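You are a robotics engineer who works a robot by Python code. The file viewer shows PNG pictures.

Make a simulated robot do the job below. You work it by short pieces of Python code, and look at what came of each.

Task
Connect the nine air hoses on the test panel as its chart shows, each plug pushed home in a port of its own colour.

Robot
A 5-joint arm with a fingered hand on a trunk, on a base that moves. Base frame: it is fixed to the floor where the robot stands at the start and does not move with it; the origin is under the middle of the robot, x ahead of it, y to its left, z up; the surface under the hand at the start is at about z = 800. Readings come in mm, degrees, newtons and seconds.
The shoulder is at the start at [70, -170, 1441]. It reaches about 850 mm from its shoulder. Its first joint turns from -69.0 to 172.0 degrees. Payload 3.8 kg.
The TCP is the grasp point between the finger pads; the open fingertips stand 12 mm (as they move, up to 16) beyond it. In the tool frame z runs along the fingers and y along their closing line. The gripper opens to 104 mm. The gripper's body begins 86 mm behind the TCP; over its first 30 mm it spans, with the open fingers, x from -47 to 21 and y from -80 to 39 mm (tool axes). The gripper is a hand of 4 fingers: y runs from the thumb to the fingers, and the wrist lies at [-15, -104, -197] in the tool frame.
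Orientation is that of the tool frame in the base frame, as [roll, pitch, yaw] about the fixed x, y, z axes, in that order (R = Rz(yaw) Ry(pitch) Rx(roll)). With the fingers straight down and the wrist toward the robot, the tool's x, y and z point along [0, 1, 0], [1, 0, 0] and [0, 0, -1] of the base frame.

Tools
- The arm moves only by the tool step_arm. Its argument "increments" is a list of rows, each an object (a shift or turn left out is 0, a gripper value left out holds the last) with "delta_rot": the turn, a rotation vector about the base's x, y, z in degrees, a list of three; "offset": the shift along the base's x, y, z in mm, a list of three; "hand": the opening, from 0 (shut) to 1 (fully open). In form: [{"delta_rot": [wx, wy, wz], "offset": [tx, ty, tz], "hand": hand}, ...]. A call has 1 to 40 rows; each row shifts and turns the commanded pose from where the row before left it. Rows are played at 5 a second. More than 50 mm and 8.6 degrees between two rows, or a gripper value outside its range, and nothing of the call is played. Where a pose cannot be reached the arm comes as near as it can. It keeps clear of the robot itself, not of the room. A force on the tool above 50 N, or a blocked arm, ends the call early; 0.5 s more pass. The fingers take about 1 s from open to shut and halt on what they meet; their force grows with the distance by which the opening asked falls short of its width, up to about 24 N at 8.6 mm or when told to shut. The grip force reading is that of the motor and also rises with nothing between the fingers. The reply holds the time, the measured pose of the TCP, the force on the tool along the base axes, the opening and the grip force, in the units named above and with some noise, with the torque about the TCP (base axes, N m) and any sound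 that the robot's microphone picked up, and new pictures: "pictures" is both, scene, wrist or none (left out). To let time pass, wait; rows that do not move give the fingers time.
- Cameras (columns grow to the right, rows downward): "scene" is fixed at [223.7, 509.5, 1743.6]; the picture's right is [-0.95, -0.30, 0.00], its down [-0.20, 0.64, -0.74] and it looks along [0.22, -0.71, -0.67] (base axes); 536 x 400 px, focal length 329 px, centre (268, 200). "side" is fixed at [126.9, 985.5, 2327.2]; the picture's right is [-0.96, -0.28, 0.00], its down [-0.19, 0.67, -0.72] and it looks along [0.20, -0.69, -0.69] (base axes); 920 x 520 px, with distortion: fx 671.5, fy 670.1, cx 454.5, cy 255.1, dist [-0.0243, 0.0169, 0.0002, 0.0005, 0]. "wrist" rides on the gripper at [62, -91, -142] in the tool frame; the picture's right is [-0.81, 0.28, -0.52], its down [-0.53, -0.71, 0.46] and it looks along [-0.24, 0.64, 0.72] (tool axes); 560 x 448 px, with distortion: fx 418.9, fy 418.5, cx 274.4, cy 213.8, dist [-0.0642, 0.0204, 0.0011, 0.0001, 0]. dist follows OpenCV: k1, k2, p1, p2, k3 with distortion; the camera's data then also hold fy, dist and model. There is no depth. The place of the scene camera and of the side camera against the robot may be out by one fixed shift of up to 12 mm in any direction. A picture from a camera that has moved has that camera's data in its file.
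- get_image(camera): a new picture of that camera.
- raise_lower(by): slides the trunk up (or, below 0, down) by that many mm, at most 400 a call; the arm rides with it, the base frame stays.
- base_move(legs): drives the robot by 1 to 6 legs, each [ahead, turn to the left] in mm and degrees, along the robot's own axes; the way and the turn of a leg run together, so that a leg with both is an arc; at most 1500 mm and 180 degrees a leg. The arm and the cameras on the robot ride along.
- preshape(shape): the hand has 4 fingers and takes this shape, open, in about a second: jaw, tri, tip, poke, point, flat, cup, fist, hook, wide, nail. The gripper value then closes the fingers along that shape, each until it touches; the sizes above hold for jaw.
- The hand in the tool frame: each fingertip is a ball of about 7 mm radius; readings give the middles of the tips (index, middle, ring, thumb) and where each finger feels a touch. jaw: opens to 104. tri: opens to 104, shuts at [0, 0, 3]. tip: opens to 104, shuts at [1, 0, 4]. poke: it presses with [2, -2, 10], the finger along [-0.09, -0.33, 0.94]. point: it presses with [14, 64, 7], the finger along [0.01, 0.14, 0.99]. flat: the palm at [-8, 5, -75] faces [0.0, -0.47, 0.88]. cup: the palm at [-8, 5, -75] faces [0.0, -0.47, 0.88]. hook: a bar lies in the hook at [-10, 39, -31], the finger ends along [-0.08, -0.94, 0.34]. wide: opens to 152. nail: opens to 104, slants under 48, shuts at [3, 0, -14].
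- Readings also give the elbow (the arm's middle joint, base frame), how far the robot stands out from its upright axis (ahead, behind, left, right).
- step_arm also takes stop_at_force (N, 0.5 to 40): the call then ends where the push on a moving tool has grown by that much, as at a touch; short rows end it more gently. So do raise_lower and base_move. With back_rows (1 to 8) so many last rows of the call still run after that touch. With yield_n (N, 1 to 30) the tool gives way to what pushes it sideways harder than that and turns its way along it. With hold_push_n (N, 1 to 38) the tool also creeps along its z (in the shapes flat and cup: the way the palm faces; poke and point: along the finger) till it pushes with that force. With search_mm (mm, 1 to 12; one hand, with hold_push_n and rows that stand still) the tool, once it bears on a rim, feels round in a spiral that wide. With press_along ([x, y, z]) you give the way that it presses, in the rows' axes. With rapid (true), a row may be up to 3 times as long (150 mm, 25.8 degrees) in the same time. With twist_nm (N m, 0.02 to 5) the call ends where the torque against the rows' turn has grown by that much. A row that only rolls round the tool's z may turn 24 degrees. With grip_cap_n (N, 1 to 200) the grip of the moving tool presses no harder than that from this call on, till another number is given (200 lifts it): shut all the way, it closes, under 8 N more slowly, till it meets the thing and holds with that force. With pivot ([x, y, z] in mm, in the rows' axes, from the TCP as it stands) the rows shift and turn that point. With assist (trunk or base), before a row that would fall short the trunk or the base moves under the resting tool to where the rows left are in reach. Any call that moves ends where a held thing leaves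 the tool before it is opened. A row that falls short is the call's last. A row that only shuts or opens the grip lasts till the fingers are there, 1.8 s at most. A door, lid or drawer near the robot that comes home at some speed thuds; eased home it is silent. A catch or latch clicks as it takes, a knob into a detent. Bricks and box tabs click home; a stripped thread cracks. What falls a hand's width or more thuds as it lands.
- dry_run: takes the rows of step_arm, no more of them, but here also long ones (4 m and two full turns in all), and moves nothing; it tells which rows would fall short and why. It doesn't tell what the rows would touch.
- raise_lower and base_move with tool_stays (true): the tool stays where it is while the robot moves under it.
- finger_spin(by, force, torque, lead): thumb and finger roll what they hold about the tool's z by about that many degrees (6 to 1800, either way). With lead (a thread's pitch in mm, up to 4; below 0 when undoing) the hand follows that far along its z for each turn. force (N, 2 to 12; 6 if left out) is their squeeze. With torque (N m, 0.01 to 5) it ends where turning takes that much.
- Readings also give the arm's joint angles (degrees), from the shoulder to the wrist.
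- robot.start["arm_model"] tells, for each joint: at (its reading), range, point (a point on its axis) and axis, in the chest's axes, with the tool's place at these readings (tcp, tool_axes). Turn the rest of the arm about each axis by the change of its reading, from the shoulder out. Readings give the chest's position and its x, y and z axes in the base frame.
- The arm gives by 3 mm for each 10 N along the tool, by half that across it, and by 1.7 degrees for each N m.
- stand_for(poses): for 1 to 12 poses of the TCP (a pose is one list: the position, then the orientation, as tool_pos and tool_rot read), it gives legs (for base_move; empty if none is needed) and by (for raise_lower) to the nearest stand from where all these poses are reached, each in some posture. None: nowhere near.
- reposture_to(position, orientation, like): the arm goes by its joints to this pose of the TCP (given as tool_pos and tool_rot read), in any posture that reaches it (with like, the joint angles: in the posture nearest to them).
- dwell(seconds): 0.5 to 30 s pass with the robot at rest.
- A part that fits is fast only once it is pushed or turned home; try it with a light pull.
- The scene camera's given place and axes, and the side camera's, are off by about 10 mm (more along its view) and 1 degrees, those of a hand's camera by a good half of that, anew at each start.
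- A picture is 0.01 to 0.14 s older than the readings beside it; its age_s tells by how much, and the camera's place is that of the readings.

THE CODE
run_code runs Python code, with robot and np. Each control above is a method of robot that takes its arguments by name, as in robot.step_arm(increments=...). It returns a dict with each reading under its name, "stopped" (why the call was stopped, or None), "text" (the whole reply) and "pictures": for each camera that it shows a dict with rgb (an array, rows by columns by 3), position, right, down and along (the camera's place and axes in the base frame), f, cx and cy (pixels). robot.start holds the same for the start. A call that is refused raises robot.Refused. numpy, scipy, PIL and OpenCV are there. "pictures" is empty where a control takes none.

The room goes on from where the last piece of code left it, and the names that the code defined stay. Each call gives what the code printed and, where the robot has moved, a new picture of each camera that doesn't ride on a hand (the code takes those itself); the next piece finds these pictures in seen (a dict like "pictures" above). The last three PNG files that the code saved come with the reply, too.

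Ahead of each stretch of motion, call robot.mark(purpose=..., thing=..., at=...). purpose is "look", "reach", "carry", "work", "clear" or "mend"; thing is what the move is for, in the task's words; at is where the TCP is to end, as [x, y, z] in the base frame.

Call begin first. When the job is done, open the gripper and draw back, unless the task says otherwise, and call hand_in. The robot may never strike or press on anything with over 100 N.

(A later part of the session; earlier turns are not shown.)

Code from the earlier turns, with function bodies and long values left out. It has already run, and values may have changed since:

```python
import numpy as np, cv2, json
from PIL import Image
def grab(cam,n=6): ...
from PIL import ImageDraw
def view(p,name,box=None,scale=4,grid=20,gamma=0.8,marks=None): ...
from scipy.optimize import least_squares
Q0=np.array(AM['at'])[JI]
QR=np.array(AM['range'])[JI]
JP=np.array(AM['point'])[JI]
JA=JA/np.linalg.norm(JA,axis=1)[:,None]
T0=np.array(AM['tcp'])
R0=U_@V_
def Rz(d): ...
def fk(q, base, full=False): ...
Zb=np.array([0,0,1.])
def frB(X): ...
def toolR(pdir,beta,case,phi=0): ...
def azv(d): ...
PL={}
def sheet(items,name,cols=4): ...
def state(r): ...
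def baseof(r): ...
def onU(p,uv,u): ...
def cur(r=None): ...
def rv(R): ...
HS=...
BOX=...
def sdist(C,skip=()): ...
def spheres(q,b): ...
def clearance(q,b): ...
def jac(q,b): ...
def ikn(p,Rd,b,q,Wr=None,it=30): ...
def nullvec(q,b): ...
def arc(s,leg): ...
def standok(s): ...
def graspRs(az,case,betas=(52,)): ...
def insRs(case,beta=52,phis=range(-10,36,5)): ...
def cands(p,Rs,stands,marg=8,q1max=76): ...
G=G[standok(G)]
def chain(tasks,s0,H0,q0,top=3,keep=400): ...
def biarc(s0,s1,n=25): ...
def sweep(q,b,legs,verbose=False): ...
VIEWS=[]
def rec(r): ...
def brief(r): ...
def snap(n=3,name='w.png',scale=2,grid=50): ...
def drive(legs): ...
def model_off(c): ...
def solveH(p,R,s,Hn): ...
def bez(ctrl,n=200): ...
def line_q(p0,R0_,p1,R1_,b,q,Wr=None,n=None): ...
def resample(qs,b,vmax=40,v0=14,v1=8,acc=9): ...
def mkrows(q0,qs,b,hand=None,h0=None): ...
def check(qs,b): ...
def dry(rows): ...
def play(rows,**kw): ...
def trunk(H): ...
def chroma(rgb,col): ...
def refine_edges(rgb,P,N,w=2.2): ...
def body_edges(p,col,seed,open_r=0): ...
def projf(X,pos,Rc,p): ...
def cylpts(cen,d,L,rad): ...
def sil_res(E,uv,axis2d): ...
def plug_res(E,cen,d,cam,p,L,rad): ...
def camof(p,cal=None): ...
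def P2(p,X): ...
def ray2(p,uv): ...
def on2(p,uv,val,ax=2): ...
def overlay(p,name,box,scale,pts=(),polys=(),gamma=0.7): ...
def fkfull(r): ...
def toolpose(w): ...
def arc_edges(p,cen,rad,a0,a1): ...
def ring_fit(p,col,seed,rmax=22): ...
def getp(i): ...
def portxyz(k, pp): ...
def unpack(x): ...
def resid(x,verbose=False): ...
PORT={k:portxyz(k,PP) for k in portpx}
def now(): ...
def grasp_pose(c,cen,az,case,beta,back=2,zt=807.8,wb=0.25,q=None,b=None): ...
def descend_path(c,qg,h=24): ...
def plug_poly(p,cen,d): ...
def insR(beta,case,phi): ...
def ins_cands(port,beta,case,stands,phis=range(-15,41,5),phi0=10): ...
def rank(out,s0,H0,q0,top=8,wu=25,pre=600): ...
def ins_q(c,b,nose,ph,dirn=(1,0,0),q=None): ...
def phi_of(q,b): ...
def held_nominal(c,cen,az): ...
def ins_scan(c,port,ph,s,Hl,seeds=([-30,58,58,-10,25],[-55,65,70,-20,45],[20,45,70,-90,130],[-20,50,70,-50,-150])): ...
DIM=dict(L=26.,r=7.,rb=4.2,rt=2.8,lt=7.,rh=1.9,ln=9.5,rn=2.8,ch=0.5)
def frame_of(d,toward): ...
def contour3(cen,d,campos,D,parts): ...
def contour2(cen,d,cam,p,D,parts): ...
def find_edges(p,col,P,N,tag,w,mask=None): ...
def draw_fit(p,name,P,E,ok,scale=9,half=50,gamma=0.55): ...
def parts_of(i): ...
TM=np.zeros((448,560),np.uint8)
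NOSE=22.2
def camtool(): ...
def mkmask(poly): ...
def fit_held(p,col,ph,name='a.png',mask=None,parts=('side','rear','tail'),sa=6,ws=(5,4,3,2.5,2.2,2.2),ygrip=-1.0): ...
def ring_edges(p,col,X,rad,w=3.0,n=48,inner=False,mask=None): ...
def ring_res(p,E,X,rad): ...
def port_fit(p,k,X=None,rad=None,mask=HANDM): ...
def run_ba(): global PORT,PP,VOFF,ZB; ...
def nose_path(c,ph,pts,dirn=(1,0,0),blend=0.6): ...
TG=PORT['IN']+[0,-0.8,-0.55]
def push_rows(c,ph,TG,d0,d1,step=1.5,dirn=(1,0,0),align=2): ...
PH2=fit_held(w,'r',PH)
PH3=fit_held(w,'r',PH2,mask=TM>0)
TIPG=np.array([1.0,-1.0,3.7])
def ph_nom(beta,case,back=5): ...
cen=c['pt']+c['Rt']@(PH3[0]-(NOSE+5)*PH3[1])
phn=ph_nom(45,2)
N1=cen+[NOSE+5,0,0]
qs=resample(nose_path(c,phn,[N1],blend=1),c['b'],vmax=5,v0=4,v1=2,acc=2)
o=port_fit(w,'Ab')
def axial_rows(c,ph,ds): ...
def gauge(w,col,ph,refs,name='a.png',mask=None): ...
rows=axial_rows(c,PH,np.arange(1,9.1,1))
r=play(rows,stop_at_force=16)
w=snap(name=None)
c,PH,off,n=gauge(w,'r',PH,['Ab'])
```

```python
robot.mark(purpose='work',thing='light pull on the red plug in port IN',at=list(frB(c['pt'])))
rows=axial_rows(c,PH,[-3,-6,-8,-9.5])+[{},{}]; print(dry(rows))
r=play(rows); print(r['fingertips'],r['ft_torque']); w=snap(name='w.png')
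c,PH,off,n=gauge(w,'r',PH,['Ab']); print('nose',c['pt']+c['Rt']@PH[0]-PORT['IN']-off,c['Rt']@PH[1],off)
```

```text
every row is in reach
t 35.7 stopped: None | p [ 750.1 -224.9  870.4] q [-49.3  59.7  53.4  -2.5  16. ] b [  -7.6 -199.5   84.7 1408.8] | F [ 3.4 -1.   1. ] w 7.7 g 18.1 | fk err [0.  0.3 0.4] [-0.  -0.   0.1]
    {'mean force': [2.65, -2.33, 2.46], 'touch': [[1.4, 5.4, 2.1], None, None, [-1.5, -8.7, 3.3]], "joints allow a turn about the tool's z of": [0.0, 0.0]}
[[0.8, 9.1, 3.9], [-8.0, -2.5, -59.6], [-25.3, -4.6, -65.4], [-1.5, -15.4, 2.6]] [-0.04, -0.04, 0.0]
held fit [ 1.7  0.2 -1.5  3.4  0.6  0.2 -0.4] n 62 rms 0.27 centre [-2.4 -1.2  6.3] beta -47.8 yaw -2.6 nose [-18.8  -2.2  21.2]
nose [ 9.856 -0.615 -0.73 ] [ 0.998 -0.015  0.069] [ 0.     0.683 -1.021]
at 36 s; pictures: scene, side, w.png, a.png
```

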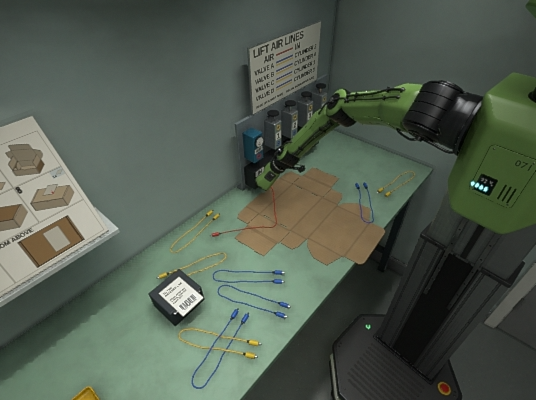

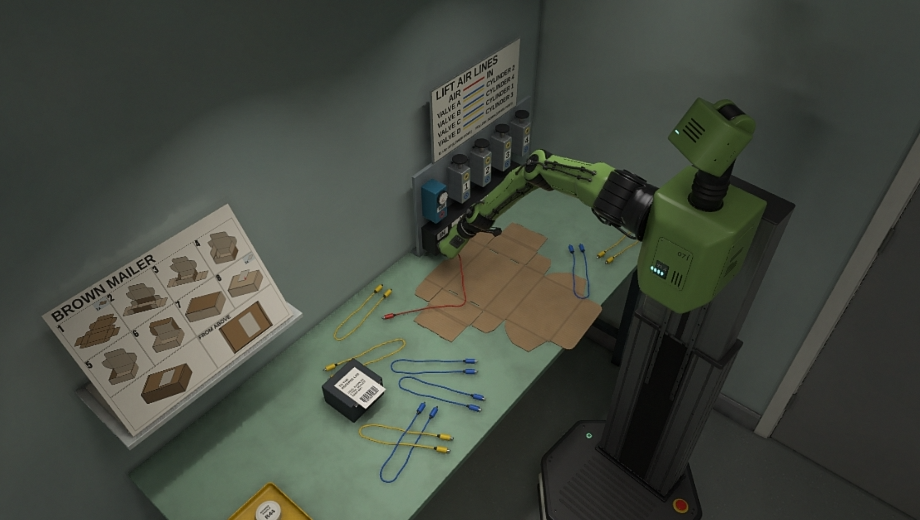

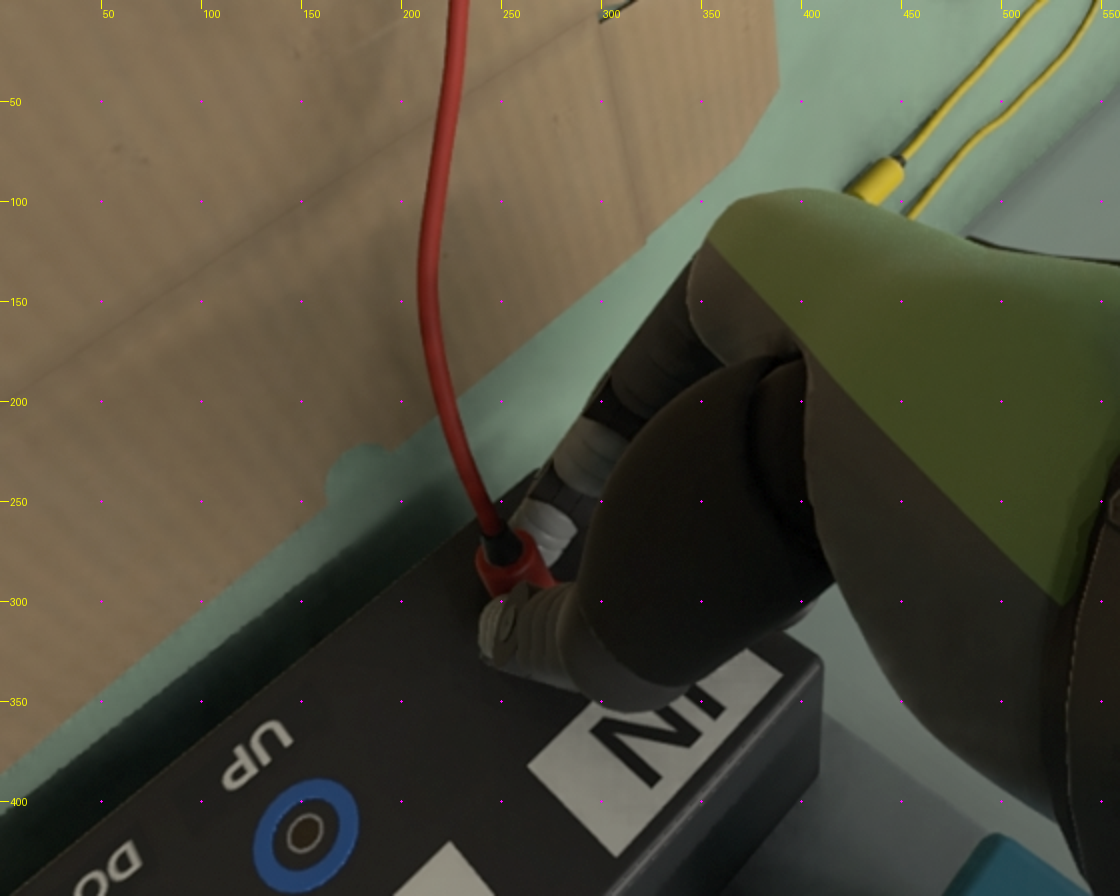

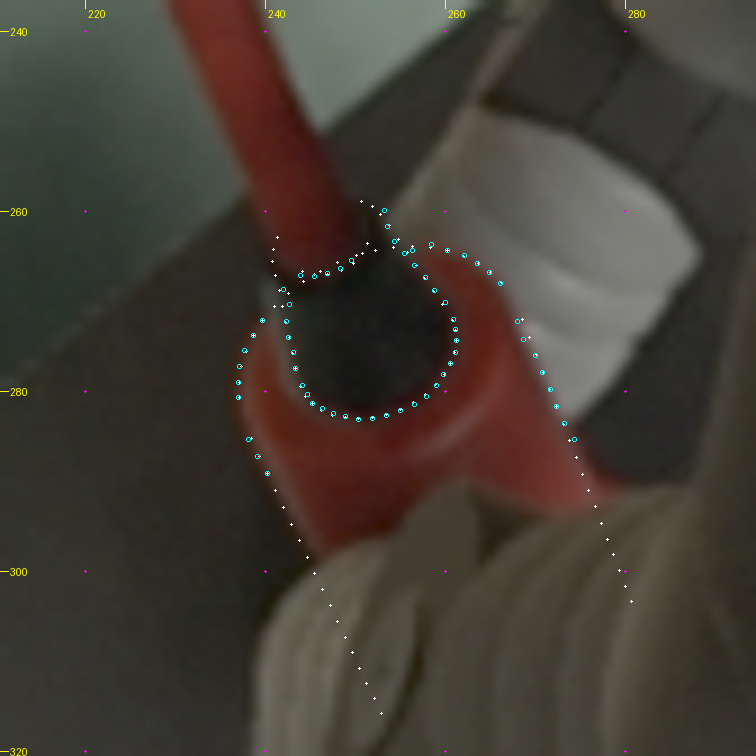

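```python
sd=grab('side',6); sc=grab('scene',6)
view(sd,'a.png',(365,290,425,335),14,grid=10); view(VIEWS[9],'b.png',(440,10,540,100),9,grid=10)
```

```text
at 36 s; pictures: a.png, b.png
```

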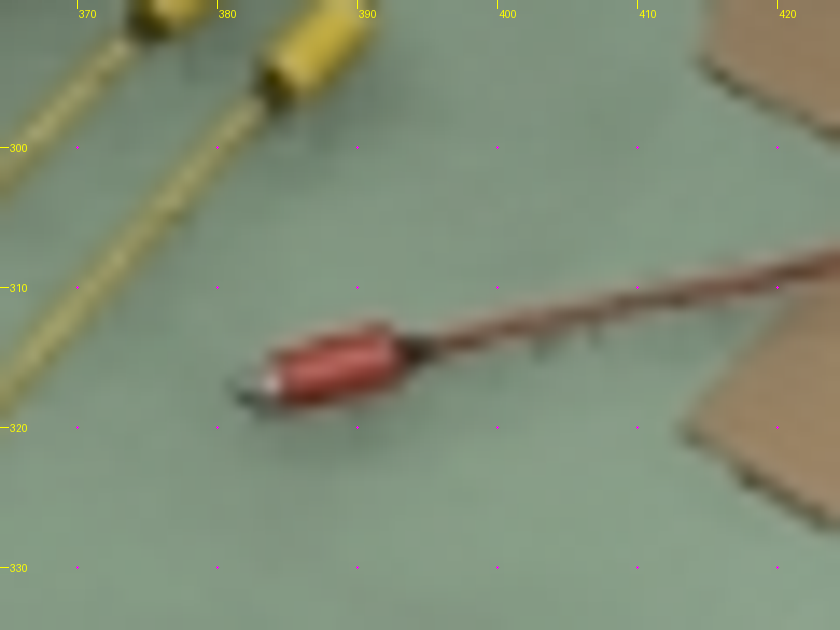

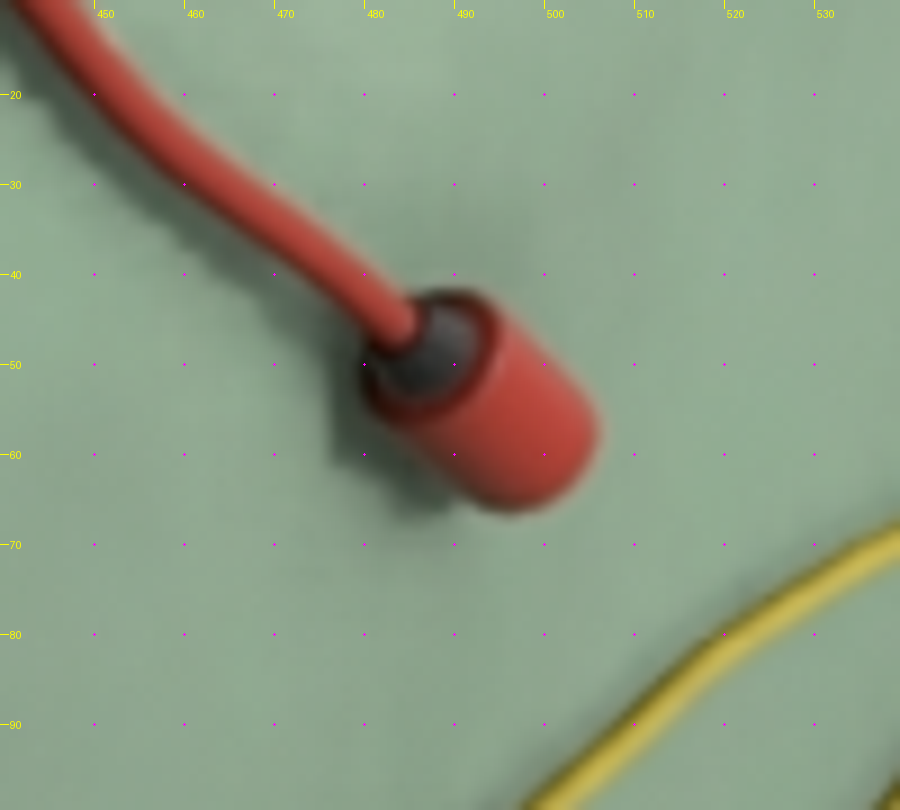

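```python
def bird(p,name,ur=(230,880),vr=(-760,420),res=1.0,z=806,marks=(),grid=50):
    vv,uu=np.meshgrid(np.arange(vr[1],vr[0],-res),np.arange(ur[1],ur[0],-res)); uv=P2(p,np.c_[uu.ravel(),vv.ravel(),np.full(uu.size,z)]).reshape(*uu.shape,2).astype(np.float32)
    im=cv2.remap((255*(p['rgb']/255.)**0.7).astype(np.uint8),uv[...,0],uv[...,1],cv2.INTER_CUBIC); im=Image.fromarray(im); d=ImageDraw.Draw(im); f=lambda u,v:((vr[1]-v)/res,(ur[1]-u)/res)
    for v in range(int(np.ceil(vr[0]/grid))*grid,vr[1],grid):
        d.text((f(0,v)[0]-10,0),str(v),fill=(255,255,0))
        for u in range(int(np.ceil(ur[0]/grid))*grid,ur[1],grid):
            x,y=f(u,v); d.line([(x-2,y),(x+2,y)],fill=(255,0,255)); d.line([(x,y-2),(x,y+2)],fill=(255,0,255)); d.text((0,y-5),str(u),fill=(255,255,0))
    for cen,az in marks:
        a=cen+azv(az)*22; b_=cen-azv(az)*13; d.line([f(*a[:2]),f(*b_[:2])],fill=(0,255,255)); x,y=f(*a[:2]); d.ellipse([x-2,y-2,x+2,y+2],fill=(255,255,255))
    im.save(name)
def fit_bench(p,col,cen,az,name='a.png',mask=None,ws=(6,5,4,3,2.5,2.2),z=None,parts=('side','rear','front','tail'),seed=True):
    cam=camof(p); z=cen[2] if z is None else z; x=np.array([cen[0],cen[1],az,-0.1])
    if seed:
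        m=(chroma(p['rgb'],col)>1).astype(np.uint8); sc_=p['f']/np.linalg.norm(np.array(cen)-cam[0]); k=max(3,int(sc_*7)|1)
        m=cv2.morphologyEx(m,cv2.MORPH_OPEN,cv2.getStructuringElement(cv2.MORPH_ELLIPSE,(k,k))); n,lab,st,ce=cv2.connectedComponentsWithStats(m)
        if n>1:
            Xc=np.atleast_2d(on2(p,ce[1:],z)); j=np.argmin(np.linalg.norm(Xc[:,:2]-x[:2],axis=1))
            if np.linalg.norm(Xc[j,:2]-x[:2])<25: x[:2]=Xc[j,:2]
    for wv in ws:
        mod=lambda x: contour2(np.r_[x[:2],z],azv(x[2]),cam,p,dict(DIM,r=DIM['r']+x[3]),parts)
        P,N,tag=mod(x); E,ok=find_edges(p,col,P,N,tag,wv,mask)
        def rs(x):
            P,N,_=mod(x); return np.r_[((E-P)*N).sum(1)[ok],(x[2]-az)/20,(x[3]+0.1)/0.2]
        f=least_squares(rs,x,loss='soft_l1',f_scale=0.3); x=f.x
    if name: draw_fit(p,name,mod(x)[0],E,ok,half=45,scale=8)
    print('bench fit',x.round(1),'n',ok.sum(),'rms',f.fun.std().round(2)); return np.r_[x[:2],z],x[2]
t=on2(sd,(381,317.5),807); e=on2(sd,(394,314.6),807); print(t,e,np.degrees(np.arctan2(*(t-e)[1::-1])))
cen=on2(sd,(388.3,315.8),807); az=np.degrees(np.arctan2(*(t-e)[1::-1]))
for i in(9,10,11): PL['Rb']=fit_bench(VIEWS[i],'r',cen,az,name=None)
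bird(sd,'b.png',marks=[PL['Rb']])
```

```text
[736.687  95.16  807.   ] [714.402  61.948 807.   ] 56.138345252540105
bench fit [724.8  72.   56.4  -0.3] n 92 rms 0.31
bench fit [724.8  73.7  57.1  -0.2] n 95 rms 0.3
bench fit [724.7  74.5  57.4  -0. ] n 86 rms 0.36
at 36 s; pictures: b.png
```

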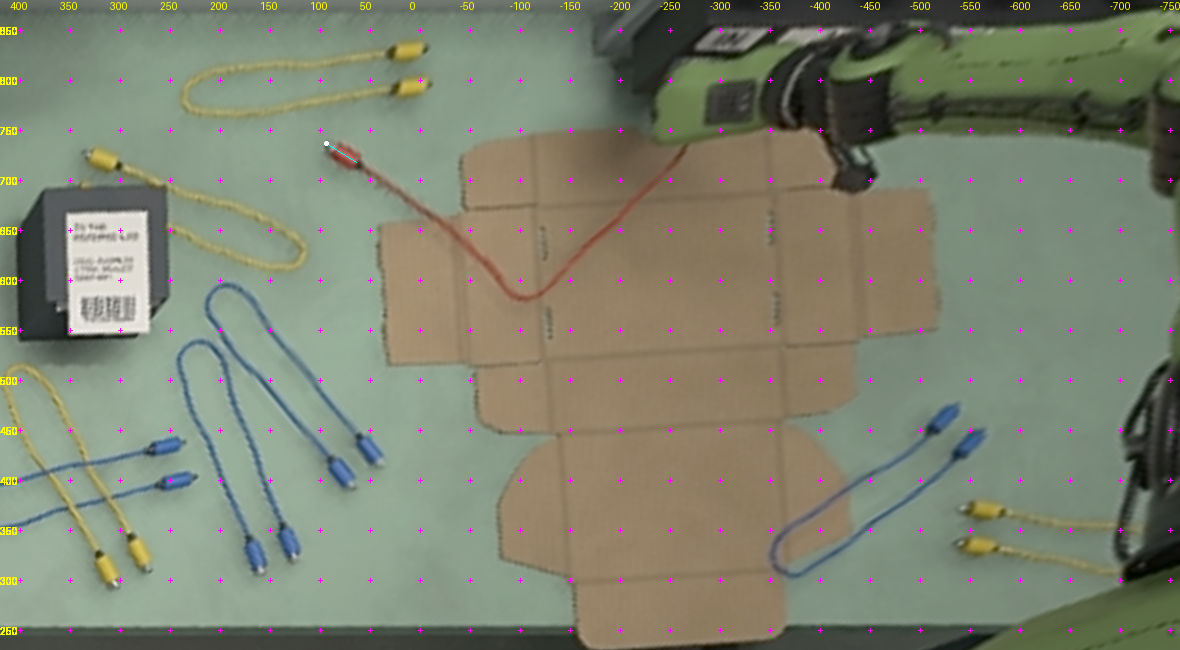

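```python
HS[4]=[-9,8,-42,9]; HS[5]=[-26,6,-49,9]; HS[12]=[62,-105,-160,22]; HS[13]=[58,-97,-151,14]
def localG(s0,full=False):
    g=[s0]
    for d in np.arange(-700,701,35.):
        for t in np.arange(-90,91,5.):
            if d or t: g.append(arc(s0,(d,t)))
    g=np.array(g); g=g[standok(g)&(g[:,2]>-20)&(g[:,2]<125)]
    return np.r_[g,G[::3]] if full else g
def grasp_cands(cen,az,case,stands,betas=(38,42,46,50),beta0=42):
    out=[]
    for be in betas:
        if case==1 and be<42: continue
        R=toolR(azv(az),be,case); p=np.array(cen)-4*azv(az)+[0,0,1.5]-R@TIPG
        cst,Hb,Qb,_=cands(p,[(R,0)],stands)
        for j in np.where(np.isfinite(cst))[0]: out.append((stands[j],Hb[j],Qb[j],be,cst[j]+abs(be-beta0)*0.03))
    return out
def ins_cands(port,beta,case,stands,phis=range(-10,41,5),phi0=12):
    out=[]
    for ph in phis:
        R=insR(beta,case,ph); p=PORT[port]-[26,0,0]-R@TIPG; cst,Hb,Qb,_=cands(p,[(R,0)],stands)
        for j in np.where(np.isfinite(cst))[0]: out.append((stands[j],Hb[j],Qb[j],ph,cst[j]+abs(ph-phi0)*0.015))
    return out
def rank(out,s0,H0,q0,top=5,wu=6,pre=300,lab='phi',minh=None,quiet=False):
    if not out: print('  none'); return []
    S_=np.array([o[0] for o in out]); cb,lg=biarc(s0,S_,20); same=abs(S_-s0).max(1)<1e-6; cb=np.where(same,0,cb+0.6); lg[same]=0
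    base=cb+np.array([o[4]+abs(o[1]-H0)/300+abs(o[2]-q0).max()/100 for o in out]); res=[]
    for j in np.argsort(base)[:pre]:
        o=out[j]; bb=np.r_[o[0],o[1]]; nv=nullvec(o[2],bb); cl=clearance(o[2],bb)
        if cl['arm']<40 or cl['self']<30 or cl['hand']<5: continue
        res.append((base[j]+wu*np.linalg.norm(nv[:3]),o,lg[j],nv,cl))
    res.sort(key=lambda x:x[0])
    if not quiet:
        for x in res[:top]: print('  ',round(x[0],2),x[1][0].round(),x[1][1],x[1][2].round(),lab,x[1][3],'legs',x[2].round(),'null',x[3].round(2),'cl',round(x[4]['hand']),x[4]['hw'],round(x[4]['arm']))
    return res
PL['Rb']=(np.array([724.8,73.5,807]),57.)
c=now(); LG_=localG(c['b'][:3],True)
for case in(1,2):
    print('case',case); res=rank(grasp_cands(*PL['Rb'],case,LG_),c['b'][:3],c['b'][3],c['q'],lab='beta')
    if res:
        o=res[0][1]; print(' then'); rank(ins_cands('AIR',o[3],case,localG(o[0],True),phis=range(-10,81,5)),o[0],o[1],o[2])
```

```text
case 1
   3.7 [150.  75.  10.] 1356.0 [  1.  -2.  78. -22.  59.] beta 42 legs [267. -35.  66. -40.] null [ 0.01 -0.06 -0.    0.54  0.06  0.84] cl 19 ('bench', 5) 102
   3.75 [175.  50.   5.] 1372.0 [  0. -10.  74. -17.  49.] beta 42 legs [258. -45.  72. -35.] null [-0.01 -0.06 -0.01  0.57 -0.11  0.82] cl 19 ('bench', 5) 106
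   3.76 [125. 125.  20.] 1340.0 [ -4.  15.  84. -24.  79.] beta 42 legs [282. -20.  81. -45.] null [ 0.04 -0.05  0.01  0.42  0.41  0.81] cl 19 ('bench', 5) 101
   3.83 [150. 125.  15.] 1348.0 [ -3.   8.  86. -28.  68.] beta 46 legs [312. -30.  63. -40.] null [ 0.02 -0.06  0.01  0.52  0.28  0.81] cl 23 ('bench', 5) 109
   3.84 [ 75. 125.  25.] 1356.0 [  2.  19.  72. -18.  85.] beta 42 legs [320. -15.  18. -45.] null [ 0.04 -0.04  0.01  0.39  0.49  0.78] cl 19 ('bench', 5) 106
 then
   1.76 [150.  75.  10.] 1356.0 [  2.  34. 110. -81. 133.] phi 20 legs [0. 0. 0. 0.] null [-0.02 -0.1   0.05  0.77  0.34  0.54] cl 24 ('gauge', 0) 183
   1.76 [150.  75.  10.] 1356.0 [  2.  34. 110. -81. 133.] phi 20 legs [0. 0. 0. 0.] null [-0.02 -0.1   0.05  0.77  0.34  0.54] cl 24 ('gauge', 0) 183
   1.88 [150.  75.  10.] 1428.0 [ -1.  30. 100. -67. 135.] phi 25 legs [0. 0. 0. 0.] null [-0.   -0.08  0.05  0.76  0.39  0.52] cl 25 ('gauge', 0) 190
   1.88 [150.  75.  10.] 1428.0 [ -1.  30. 100. -67. 135.] phi 25 legs [0. 0. 0. 0.] null [-0.   -0.08  0.05  0.76  0.39  0.52] cl 25 ('gauge', 0) 190
   2.06 [150.  75.  10.] 1276.0 [  8.  37. 119. -95. 128.] phi 15 legs [0. 0. 0. 0.] null [-0.04 -0.12  0.05  0.76  0.24  0.6 ] cl 24 ('gauge', 0) 147
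case 2
   10.75 [125. -25.  80.] 1332.0 [-45.  55.  52.  60. -22.] beta 38 legs [ 39. -60. 189.  55.] null [ 0.14  0.02 -0.22  0.16  0.51  0.85] cl 18 ('bench', 0) 53
   10.84 [125.   0.  75.] 1316.0 [-47.  59.  57.  59. -22.] beta 38 legs [ 78. -50. 168.  40.] null [ 0.14  0.03 -0.23  0.2   0.5   0.84] cl 19 ('bench', 0) 52
   10.93 [125.  75.  75.] 1316.0 [-48.  56.  46.  72. -26.] beta 38 legs [118. -35. 190.  25.] null [ 0.14 -0.03 -0.2   0.33  0.5   0.8 ] cl 19 ('bench', 0) 63
   11.0 [125.  50.  80.] 1324.0 [-52.  55.  47.  69. -22.] beta 42 legs [264. -45.  26.  40.] null [ 0.14 -0.02 -0.21  0.27  0.59  0.76] cl 16 ('bench', 0) 64
   11.1 [125.  75.  75.] 1308.0 [-54.  60.  51.  68. -22.] beta 42 legs [118. -35. 190.  25.] null [ 0.14 -0.02 -0.22  0.3   0.59  0.75] cl 15 ('bench', 0) 63
 then
   3.74 [  42. -254.   60.] 1468.0 [-31.  61.  89. -20.  -4.] phi 15 legs [-122.  -10. -123.  -10.] null [ 0.1   0.1  -0.05 -0.56  0.83  0.01] cl 28 ('gauge', 5) 164
   3.87 [  52. -258.   65.] 1468.0 [-39.  66.  93. -31.   1.] phi 25 legs [-122.   -7. -123.   -8.] null [ 0.08  0.11 -0.04 -0.62  0.75 -0.23] cl 29 ('gauge', 5) 161
   3.87 [  25. -350.   70.] 1460.0 [-30.  63.  86. -26.   4.] phi 15 legs [-197.  -10. -143.    0.] null [ 0.08  0.1  -0.03 -0.62  0.78 -0.08] cl 28 ('gauge', 5) 160
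   3.91 [  75. -200.   60.] 1468.0 [-42.  67.  98. -34.  -4.] phi 30 legs [-120.   -5.  -63.  -15.] null [ 0.08  0.11 -0.05 -0.6   0.75 -0.26] cl 29 ('gauge', 5) 162
   3.91 [  75. -250.   55.] 1468.0 [-28.  55.  94. -20. -10.] phi 10 legs [-184.    0.  -47.  -25.] null [ 0.1   0.1  -0.04 -0.5   0.85  0.17] cl 29 ('gauge', 5) 163
at 36 s; pictures: none, as the robot has not moved
```

```python
from scipy.optimize import minimize
def fkv(Q,B):
    Q=np.atleast_2d(Q); B=np.broadcast_to(np.atleast_2d(B),(len(Q),4)); n=len(Q); th=np.radians(B[:,2]); R=np.zeros((n,3,3)); R[:,0,0]=R[:,1,1]=np.cos(th); R[:,1,0]=np.sin(th); R[:,0,1]=-np.sin(th); R[:,2,2]=1
    t=B[:,[0,1,3]].copy(); P=[]
    for i in range(5):
        P.append(R@JP[i]+t); a=JA[i]; K=np.array([[0,-a[2],a[1]],[a[2],0,-a[0]],[-a[1],a[0],0]]); an=np.radians(Q[:,i]-Q0[i])[:,None,None]
        Ri=np.eye(3)+np.sin(an)*K+(1-np.cos(an))*(K@K); t=t+np.einsum('nij,nj->ni',R,JP[i]-Ri@JP[i]); R=R@Ri
    return R@T0+t,R@R0,np.stack(P,1)
ZONES={}
def clearv(Q,B,zones=True):
    Q=np.atleast_2d(Q); B=np.broadcast_to(np.atleast_2d(B),(len(Q),4)); p,R,P=fkv(Q,B)
    h=np.r_[HS,[[0,0,8,16]]]; C=p[:,None]+np.einsum('nij,kj->nki',R,h[:,:3]); ts=np.array([0.2,0.4,0.6,0.8,1.0])
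    C=np.concatenate([C,P[:,3,None]+(P[:,2]-P[:,3])[:,None]*ts[None,:,None],P[:,2,None]+(P[:,1]-P[:,2])[:,None]*np.array([.3,.6])[None,:,None]],1); rad=np.r_[h[:,3],46+18*ts,60,60]
    bx=np.array(list(BOX.values())+(list(ZONES.values()) if zones else []),float); d=np.maximum(bx[:,0]-C[:,:,None],C[:,:,None]-bx[:,1])
    env=(np.linalg.norm(np.maximum(d,0),axis=-1)+np.minimum(d.max(-1),0)-rad[None,:,None]).min((1,2))
    th=np.radians(B[:,2])[:,None]; D=C[:,:-2]-B[:,None,[0,1,3]]; L=np.stack([np.cos(th)*D[...,0]+np.sin(th)*D[...,1],-np.sin(th)*D[...,0]+np.cos(th)*D[...,1],D[...,2]],-1)
    sb=np.array([([-110,-105,-235],[115,105,350]),([-272,-100,-1500],[-110,100,120])],float); d=np.maximum(sb[:,0]-L[:,:,None],L[:,:,None]-sb[:,1])
    slf=(np.linalg.norm(np.maximum(d,0),axis=-1)-rad[None,:-2,None]).min((1,2))
    return env,slf,p,R
def plan_q(pre,post,b,clear=50,n=24,zmin=None,extra=None):
    """Bezier in joint space: pre + two free points + post"""
    pre=[np.array(x,float) for x in pre]; post=[np.array(x,float) for x in post]; a,z=pre[-1],post[0]; m0=np.r_[a+(z-a)/3,a+2*(z-a)/3]
    def path(x,n): return bez(pre+[x[:5],x[5:]]+post,n)
    e0,_,p0,_=clearv(np.array([pre[0],post[-1]]),b)
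    def cost(x):
        Q=path(x,n); env,slf,p,R=clearv(Q,b); need=np.minimum(clear,np.minimum(e0[0]-2+0.45*np.linalg.norm(p-p0[0],axis=1),e0[1]-2+0.45*np.linalg.norm(p-p0[1],axis=1)))
        cst=(np.diff(Q,axis=0)**2).sum()*n/4000+(np.diff(p,axis=0)**2).sum()*n/60000+(np.maximum(need-env,0)**2).sum()/20+(np.maximum(30-slf,0)**2).sum()/20
        cst+=(np.maximum(QR[:,0]+5-Q,0)**2).sum()+(np.maximum(Q-QR[:,1]+5,0)**2).sum()+(np.maximum(20-Q[:,2],0)**2).sum()/5
        if extra: cst+=extra(p,R)
        return cst
    f=minimize(cost,m0,method='L-BFGS-B',options=dict(maxiter=60,eps=1e-3)); return path(f.x,160)
def legposes(b,legs,n=10):
    s=np.array(b[:3]); out=[]
    for lg in legs:
        out+=[np.r_[arc(s,(lg[0]*f,lg[1]*f)),b[3]] for f in np.linspace(0,1,n)]; s=arc(s,lg)
    return np.array(out)
def offs_q(q,b,dp,Wr=None):
    p,R=fk(q,b); return ikn(p+np.array(dp,float),R,b,q,Wr)[0]
def mid_config(q0,q1,b0,legs,H1,clear=60,zmin=930,extra=None):
    """arm posture to hold while the base drives"""
    Bs=legposes(b0,legs); b1=np.r_[Bs[-1,:3],H1]; p0=fk(q0,b0)[0]; p1=fk(q1,b1)[0]
    if not standok(Bs[:,:3]).all(): print('base path not ok')
    def cost(q):
        env,slf,p,R=clearv(np.tile(q,(len(Bs),1)),Bs); L=np.linalg.norm(p[0]-p0)+np.linalg.norm(np.diff(p,axis=0),axis=1).sum()+np.linalg.norm(p[-1]-p1)
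        cst=L/300+(np.linalg.norm(q-q0)+np.linalg.norm(q-q1))/60+(np.maximum(clear-env,0)**2).sum()/50+max(40-slf[0],0)**2/20+max(zmin-p[0,2],0)**2/30
        cst+=(np.maximum(QR[:,0]+8-q,0)**2).sum()+(np.maximum(q-QR[:,1]+8,0)**2).sum()+max(25-q[2],0)**2/5+max(q[1]-78,0)**2/20
        return cst+(extra(p,R) if extra else 0)
    f=min((minimize(cost,q0+(q1-q0)*t,method='L-BFGS-B',options=dict(maxiter=80,eps=1e-3)) for t in(0.1,0.5,0.9)),key=lambda f:f.fun)
    env,slf,p,R=clearv(np.tile(f.x,(len(Bs),1)),Bs); print('mid',f.x.round(),'clear',env.min().round(),slf.min().round(),'hand',p[0].round(),p[len(p)//2].round(),p[-1].round()); return f.x
def report(qs,b):
    env,slf,p,R=clearv(qs,b); print('rows',len(qs),'env',env.round().astype(int),'self',slf.min().round()); print('  path',p[::max(1,len(p)//7)].round().astype(int).tolist(),p[-1].round())
ZONES['red']=([560,-260,800],[768,-120,880])
res=rank(grasp_cands(*PL['Rb'],1,LG_,betas=(46,)),c['b'][:3],c['b'][3],c['q'],lab='beta',top=8)
S1=np.array([125,75,15.]); 
for S1 in([150,75,10],[125,75,15],[100,75,20],[100,50,20],[75,50,25]):
    o=grasp_cands(*PL['Rb'],1,np.array([S1],float)); print(S1,biarc(c['b'][:3],np.array(S1,float),40),[(x[1],x[2].round(),x[3]) for x in o]); o=ins_cands('AIR',46,1,np.array([S1],float)); print('    ',[(x[1],x[3]) for x in o])
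```

```text
3.83 [150. 125.  15.] 1348.0 [ -3.   8.  86. -28.  68.] beta 46 legs [312. -30.  63. -40.] null [ 0.02 -0.06  0.01  0.52  0.28  0.81] cl 23 ('bench', 5) 109
   3.95 [ 75. 100.  15.] 1372.0 [ 12.   6.  62. -20.  65.] beta 46 legs [311. -20.   1. -50.] null [ 0.02 -0.06  0.    0.54  0.22  0.81] cl 23 ('bench', 5) 117
   4.01 [ 75. 125.  25.] 1340.0 [  1.  20.  78. -27.  83.] beta 46 legs [320. -15.  18. -45.] null [ 0.04 -0.05  0.02  0.42  0.52  0.75] cl 23 ('bench', 5) 112
   4.05 [ 25. 100.  25.] 1372.0 [ 15.  16.  55. -17.  77.] beta 46 legs [293.   0.  10. -60.] null [ 0.03 -0.05  0.01  0.47  0.42  0.78] cl 23 ('bench', 5) 120
   4.05 [100. 150.  25.] 1340.0 [ -4.  23.  83. -27.  87.] beta 46 legs [317. -15.  57. -45.] null [ 0.05 -0.04  0.02  0.39  0.57  0.72] cl 23 ('bench', 5) 113
   4.06 [125. 125.  20.] 1300.0 [ -4.  16.  95. -37.  78.] beta 46 legs [282. -20.  81. -45.] null [ 0.03 -0.05  0.02  0.46  0.44  0.77] cl 23 ('bench', 5) 102
   4.1 [ 50. 100.  25.] 1316.0 [  6.  18.  78. -32.  80.] beta 46 legs [300. -10.   7. -50.] null [ 0.03 -0.06  0.02  0.44  0.48  0.76] cl 23 ('bench', 5) 107
   4.13 [125.  75.   0.] 1372.0 [ 11. -11.  62. -20.  45.] beta 46 legs [291. -35.  24. -50.] null [-0.01 -0.06 -0.01  0.6  -0.13  0.79] cl 23 ('bench', 5) 117
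[150, 75, 10] (array([1.957]), array([[267.075, -35.   ,  65.643, -39.723]])) [(np.float64(1356.0), array([  1.,  -2.,  78., -22.,  59.]), 42)]
     [(np.float64(1308.0), 15), (np.float64(1388.0), 20)]
[125, 75, 15] (array([1.88]), array([[264.428, -30.   ,  52.219, -39.723]])) []
     [(np.float64(1292.0), 10), (np.float64(1364.0), 15), (np.float64(1436.0), 20)]
[100, 75, 20] (array([1.824]), array([[255.818, -22.5  ,  47.911, -42.223]])) [(np.float64(1204.0), array([  3.,  12., 106., -52.,  76.]), 42), (np.float64(1164.0), array([  7.,  13., 112., -65.,  73.]), 46)]
     [(np.float64(1204.0), 0), (np.float64(1284.0), 5), (np.float64(1348.0), 10), (np.float64(1412.0), 15)]
[100, 50, 20] (array([1.729]), array([[230.751, -25.   ,  50.109, -39.723]])) []
     [(np.float64(1220.0), 5), (np.float64(1308.0), 10), (np.float64(1372.0), 15), (np.float64(1444.0), 20)]
[75, 50, 25] (array([1.693]), array([[239.349, -20.   ,  28.567, -39.723]])) [(np.float64(1164.0), array([  6.,  18., 109., -59.,  82.]), 42)]
     [(np.float64(1236.0), 0), (np.float64(1300.0), 5), (np.float64(1364.0), 10), (np.float64(1420.0), 15)]
at 36 s; pictures: none, as the robot has not moved
```

```python
def grasp_pose(c,cen,az,case,beta,back=4.5,dz=1.2,wb=0.3,q=None,b=None,dp=None):
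    d=azv(az); y=np.cross(d,Zb); Wr=np.array([d*1.0,y*wb,Zb*0.8]); Rd=toolR(d,beta,case); q=c['q'] if q is None else q; b=c['b'] if b is None else b; dp=c['dp'] if dp is None else dp
    tip=np.array(cen)-back*d+[0,0,dz]; R=Rd
    for i in range(3):
        q,e,er=ikn(tip-R@TIPG-dp,c['dR'].T@Rd,b,q,Wr); R=c['dR']@fk(q,b)[1]
    pt=R.T@d
    return q,dict(e=round(float(e),2),beta=round(float(np.degrees(np.arctan2(abs(pt[0]),pt[2]))),1),phi=round(float(np.degrees(np.arcsin(R[2,1]))),1),yaw=round(float(np.degrees(np.arcsin(pt[1]))),1))
S1=np.array([75,125,25.]); print([(x[1],x[3],x[2].round()) for x in ins_cands('AIR',45,1,S1[None])])
legs=biarc(c['b'][:3],S1,40)[1].reshape(2,2); print(legs)
for H1 in(1340,1375,1408):
    qg,info=grasp_pose(c,*PL['Rb'],1,45,q=[1,20,78,-27,83],b=np.r_[S1,H1]); print(H1,qg.round(),info)
qh=offs_q(qg,np.r_[S1,1408],[0,0,60])
qm=mid_config(c['q'],qh,c['b'],legs,1408)
def release_pre(c,back=22,up=22):
    R=c['R']; a=R@np.array([1,0,1])/1.414 if R[2,0]<0 else R@np.array([-1,0,1])/1.414   # away from the plug's axis, across the pinch
    return [c['q'],offs_q(c['q'],c['b'],np.array([-back,0,0])-a*up),offs_q(c['q'],c['b'],np.array([-back*2.5,0,0])-a*up*2.8)]
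qs=resample(plan_q(release_pre(c),[qm],c['b']),c['b'],v0=9,v1=12); report(qs,c['b'])
rows=[{'hand':0.26}]+mkrows(c['q'],qs,c['b']); print(dry(rows))
```

```text
[(np.float64(1244.0), -10, array([ -4.,  65., 108., -93., 139.])), (np.float64(1292.0), -5, array([ -6.,  61., 104., -87., 142.])), (np.float64(1340.0), 0, array([ -7.,  56.,  98., -80., 145.])), (np.float64(1388.0), 5, array([ -7.,  52.,  92., -71., 146.])), (np.float64(1436.0), 10, array([ -6.,  48.,  84., -62., 146.]))]
[[307.02  -12.5  ]
 [ 33.241 -47.223]]
1340 [  1.  20.  77. -25.  83.] {'e': 0.0, 'beta': 45.1, 'phi': 0.1, 'yaw': -0.2}
1375 [  4.  18.  67. -17.  82.] {'e': 0.0, 'beta': 44.8, 'phi': -0.1, 'yaw': 0.2}
1408 [ 8. 17. 55. -8. 80.] {'e': 0.0, 'beta': 44.5, 'phi': -0.2, 'yaw': 0.4}
mid [-23.  48.  91.   2.  52.] clear 60.0 252.0 hand [446. 216. 951.] [587. 408. 951.] [663. -58. 951.]
rows 20 env [-26 -17  -4  10  23  48  82 115 124 121 116 113 111 111 112 107  99  99 100 100] self 252.0
  path [[749, -222, 874], [750, -185, 897], [747, -115, 924], [733, -39, 942], [695, 30, 946], [643, 75, 939], [589, 112, 934], [534, 148, 936], [483, 185, 944], [452, 210, 951]] [446. 216. 951.]
every row is in reach
at 36 s; pictures: scene, side
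```

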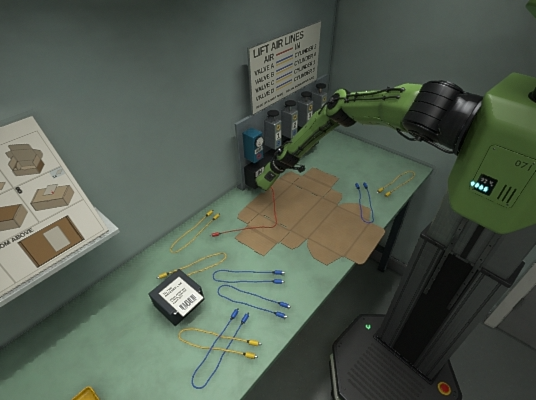

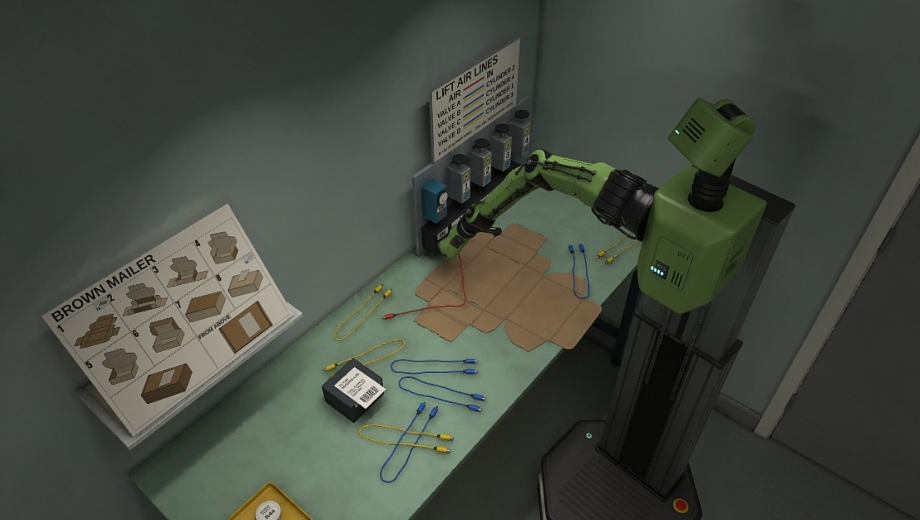

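```python
def lift_dir(R): return -(R@np.array([1,0,1.])/1.414 if R[2,0]<0 else R@np.array([-1,0,1.])/1.414)
def straight(q,b,dp,n=12,Wr=None):
    p,R=fk(q,b); out=[np.array(q,float)]
    for t in np.linspace(0,1,n+1)[1:]: out.append(ikn(p+np.array(dp,float)*t,R,b,out[-1],Wr)[0])
    return np.array(out)
def leave_path(c,q1,dp=None,post=None,**kw):
    dp=lift_dir(c['R'])*24+[-16,0,0] if dp is None else np.array(dp,float)
    s=straight(c['q'],c['b'],dp); t=s[-1]-s[0]
    return np.r_[s,plan_q([s[-1],s[-1]+1.3*t],post or [q1],c['b'],**kw)]
qs=resample(leave_path(c,qm),c['b'],v0=9,v1=12); report(qs,c['b'])
rows=[{'hand':0.26}]+mkrows(c['q'],qs,c['b']); t=dry(rows); print(t)
if t.startswith('every'):
    robot.mark(purpose='clear',thing='red plug in port IN',at=list(frB(fk(qm,c['b'])[0])))
    r=play(rows); c=now(); w=snap()
    Bs=legposes(c['b'],legs); print(clearv(np.tile(c['q'],(len(Bs),1)),Bs)[0].round())
    sd=grab('side',6); view(sd,'a.png',(405,195,505,325),8,grid=0)
```

```text
rows 22 env [-28 -22 -12   1  15  32  50  77  91 111 119 112 105 100  97  97  98 103 100 101 101 100] self 252.0
  path [[748, -223, 873], [735, -191, 902], [764, -91, 945], [729, 13, 948], [652, 86, 928], [562, 136, 920], [476, 178, 933], [446, 216, 951]] [446. 216. 951.]
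every row is in reach
t 42.9 stopped: None | p [444.3 217.7 951.1] q [-22.8  47.5  91.    1.9  51.2] b [  -8.1 -199.1   84.7 1408.8] | F [ 0.3 -0.3 -0.5] w 28.5 g 0.1 | fk err [-0.2 -0.1  0.6] [-0.   0.2 -0.1]
    {"joints allow a turn about the tool's z of": [0.0, 0.0]}
[100.  83.  71.  65.  61.  60.  60.  60.  60.  61.  61.  60.  60.  60.  81. 121. 128. 128. 116.  76.]
at 43 s; pictures: scene, side, w.png, a.png
```

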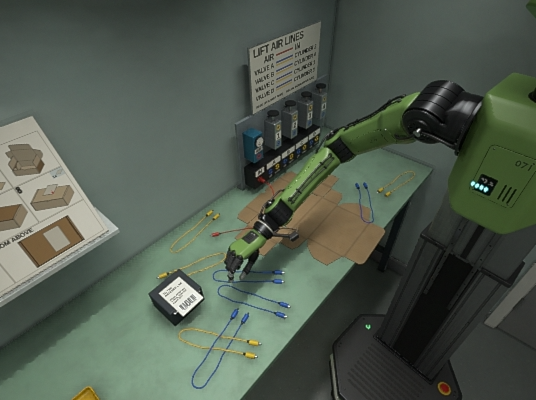

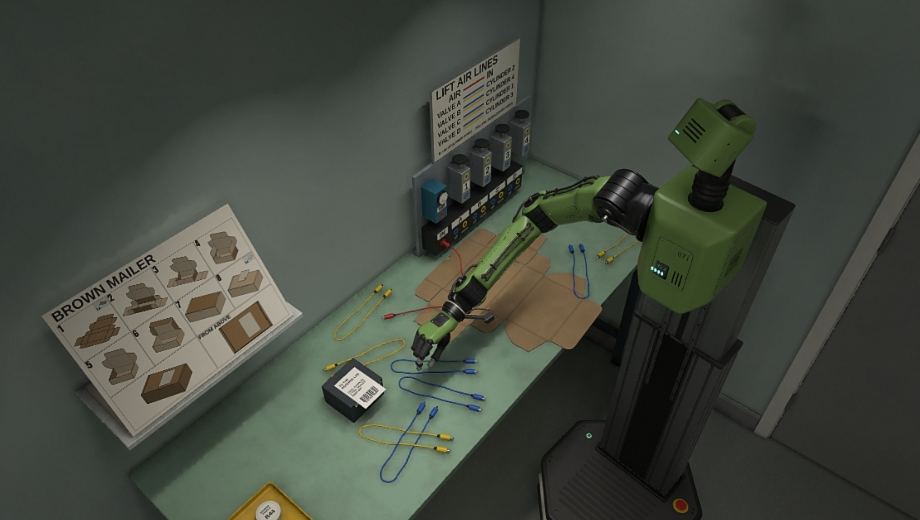

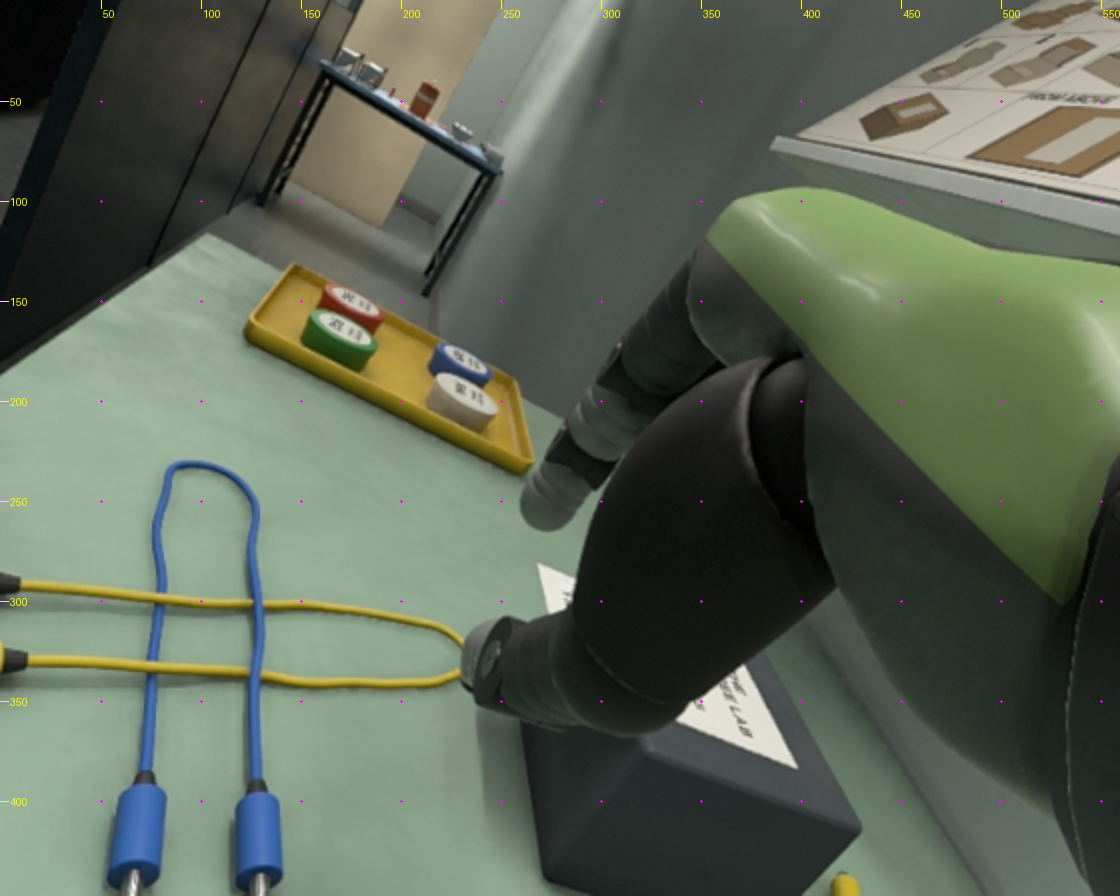

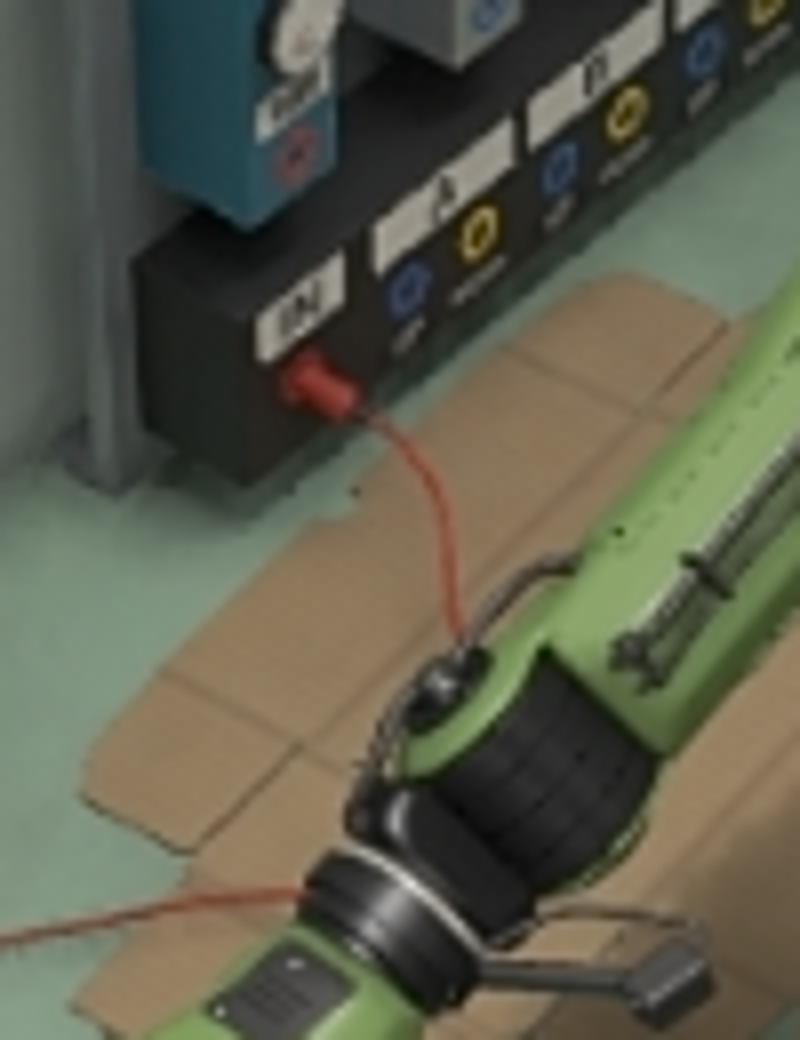

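```python
robot.mark(purpose='reach',thing='free plug of the red air hose',at=list(frB(PL['Rb'][0])))
r=drive(legs); c=now()
def hover_off(az,case): return azv(az)*(-45 if case==1 else -8)+[0,0,36 if case==1 else 38]
for H1 in(1375,1408):
    qg,info=grasp_pose(c,*PL['Rb'],1,45,q=[1,20,78,-27,83],b=np.r_[c['b'][:3],H1]); print(H1,qg.round(),info)
qh=offs_q(qg,c['b'],hover_off(57,1))
qs=resample(plan_q([c['q']],[offs_q(qh,c['b'],[-15,-20,30]),qh],c['b']),c['b']); report(qs,c['b'])
rows=mkrows(c['q'],qs,c['b']); t=dry(rows); print(t)
```

```text
t 47.4 stopped: None | p [659.7 -57.6 951.5] q [-23.   47.6  91.2   1.8  51.4] b [  74.5  126.3   24.6 1409.5] | F [ 0.3 -0.7  0.3] w 28.5 g 0.1 | fk err [-0.8  0.2  0.4] [ 0.  -0.2  0.2]
1375 [  4.  18.  66. -17.  81.] {'e': 0.0, 'beta': 44.7, 'phi': -0.1, 'yaw': 0.3}
1408 [ 8. 16. 54. -8. 79.] {'e': 0.0, 'beta': 44.4, 'phi': -0.2, 'yaw': 0.5}
rows 13 env [75 74 75 76 72 66 62 56 51 48 41 32 27] self 144.0
  path [[661, -56, 949], [663, -53, 944], [666, -47, 937], [670, -40, 926], [674, -32, 916], [678, -23, 906], [681, -15, 897], [684, -7, 888], [686, 1, 879], [689, 8, 870], [692, 16, 862], [695, 24, 853], [697, 28, 848]] [697.  28. 848.]
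every row is in reach
at 47 s; pictures: scene, side
```

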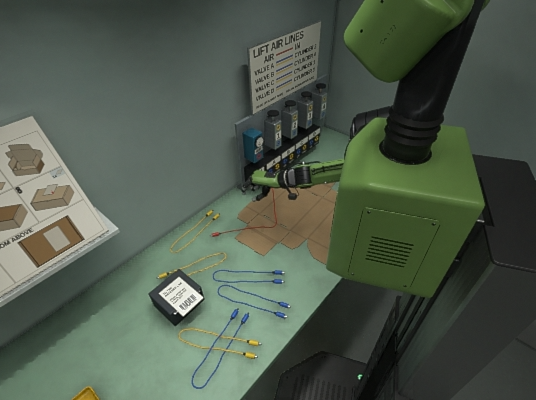

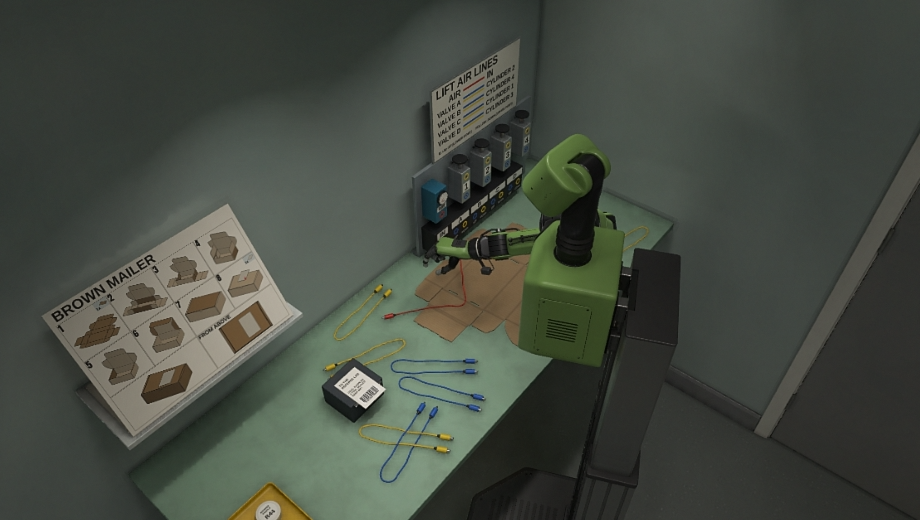

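```python
r=play(rows); w=snap(); c=now()
PL['Rb']=fit_bench(w,'r',*PL['Rb'])
qg,info=grasp_pose(c,*PL['Rb'],1,45); print(qg.round(),info)
```

```text
t 50.3 stopped: None | p [697.7  28.  849. ] q [ -2.5  22.   72.  -16.   85.9] b [  74.7  126.7   24.6 1409.5] | F [-0.6  0.4  0.6] w 28.5 g 0.0 | fk err [-0.2 -1.1  0.3] [-0.  0.  0.]
    {"joints allow a turn about the tool's z of": [20.0, 0.0]}
bench fit [725.1  73.2  57.7   0. ] n 102 rms 0.38
[ 8. 16. 54. -8. 79.] {'e': 0.0, 'beta': 44.9, 'phi': -0.0, 'yaw': 0.1}
at 50 s; pictures: scene, side, w.png, a.png
```

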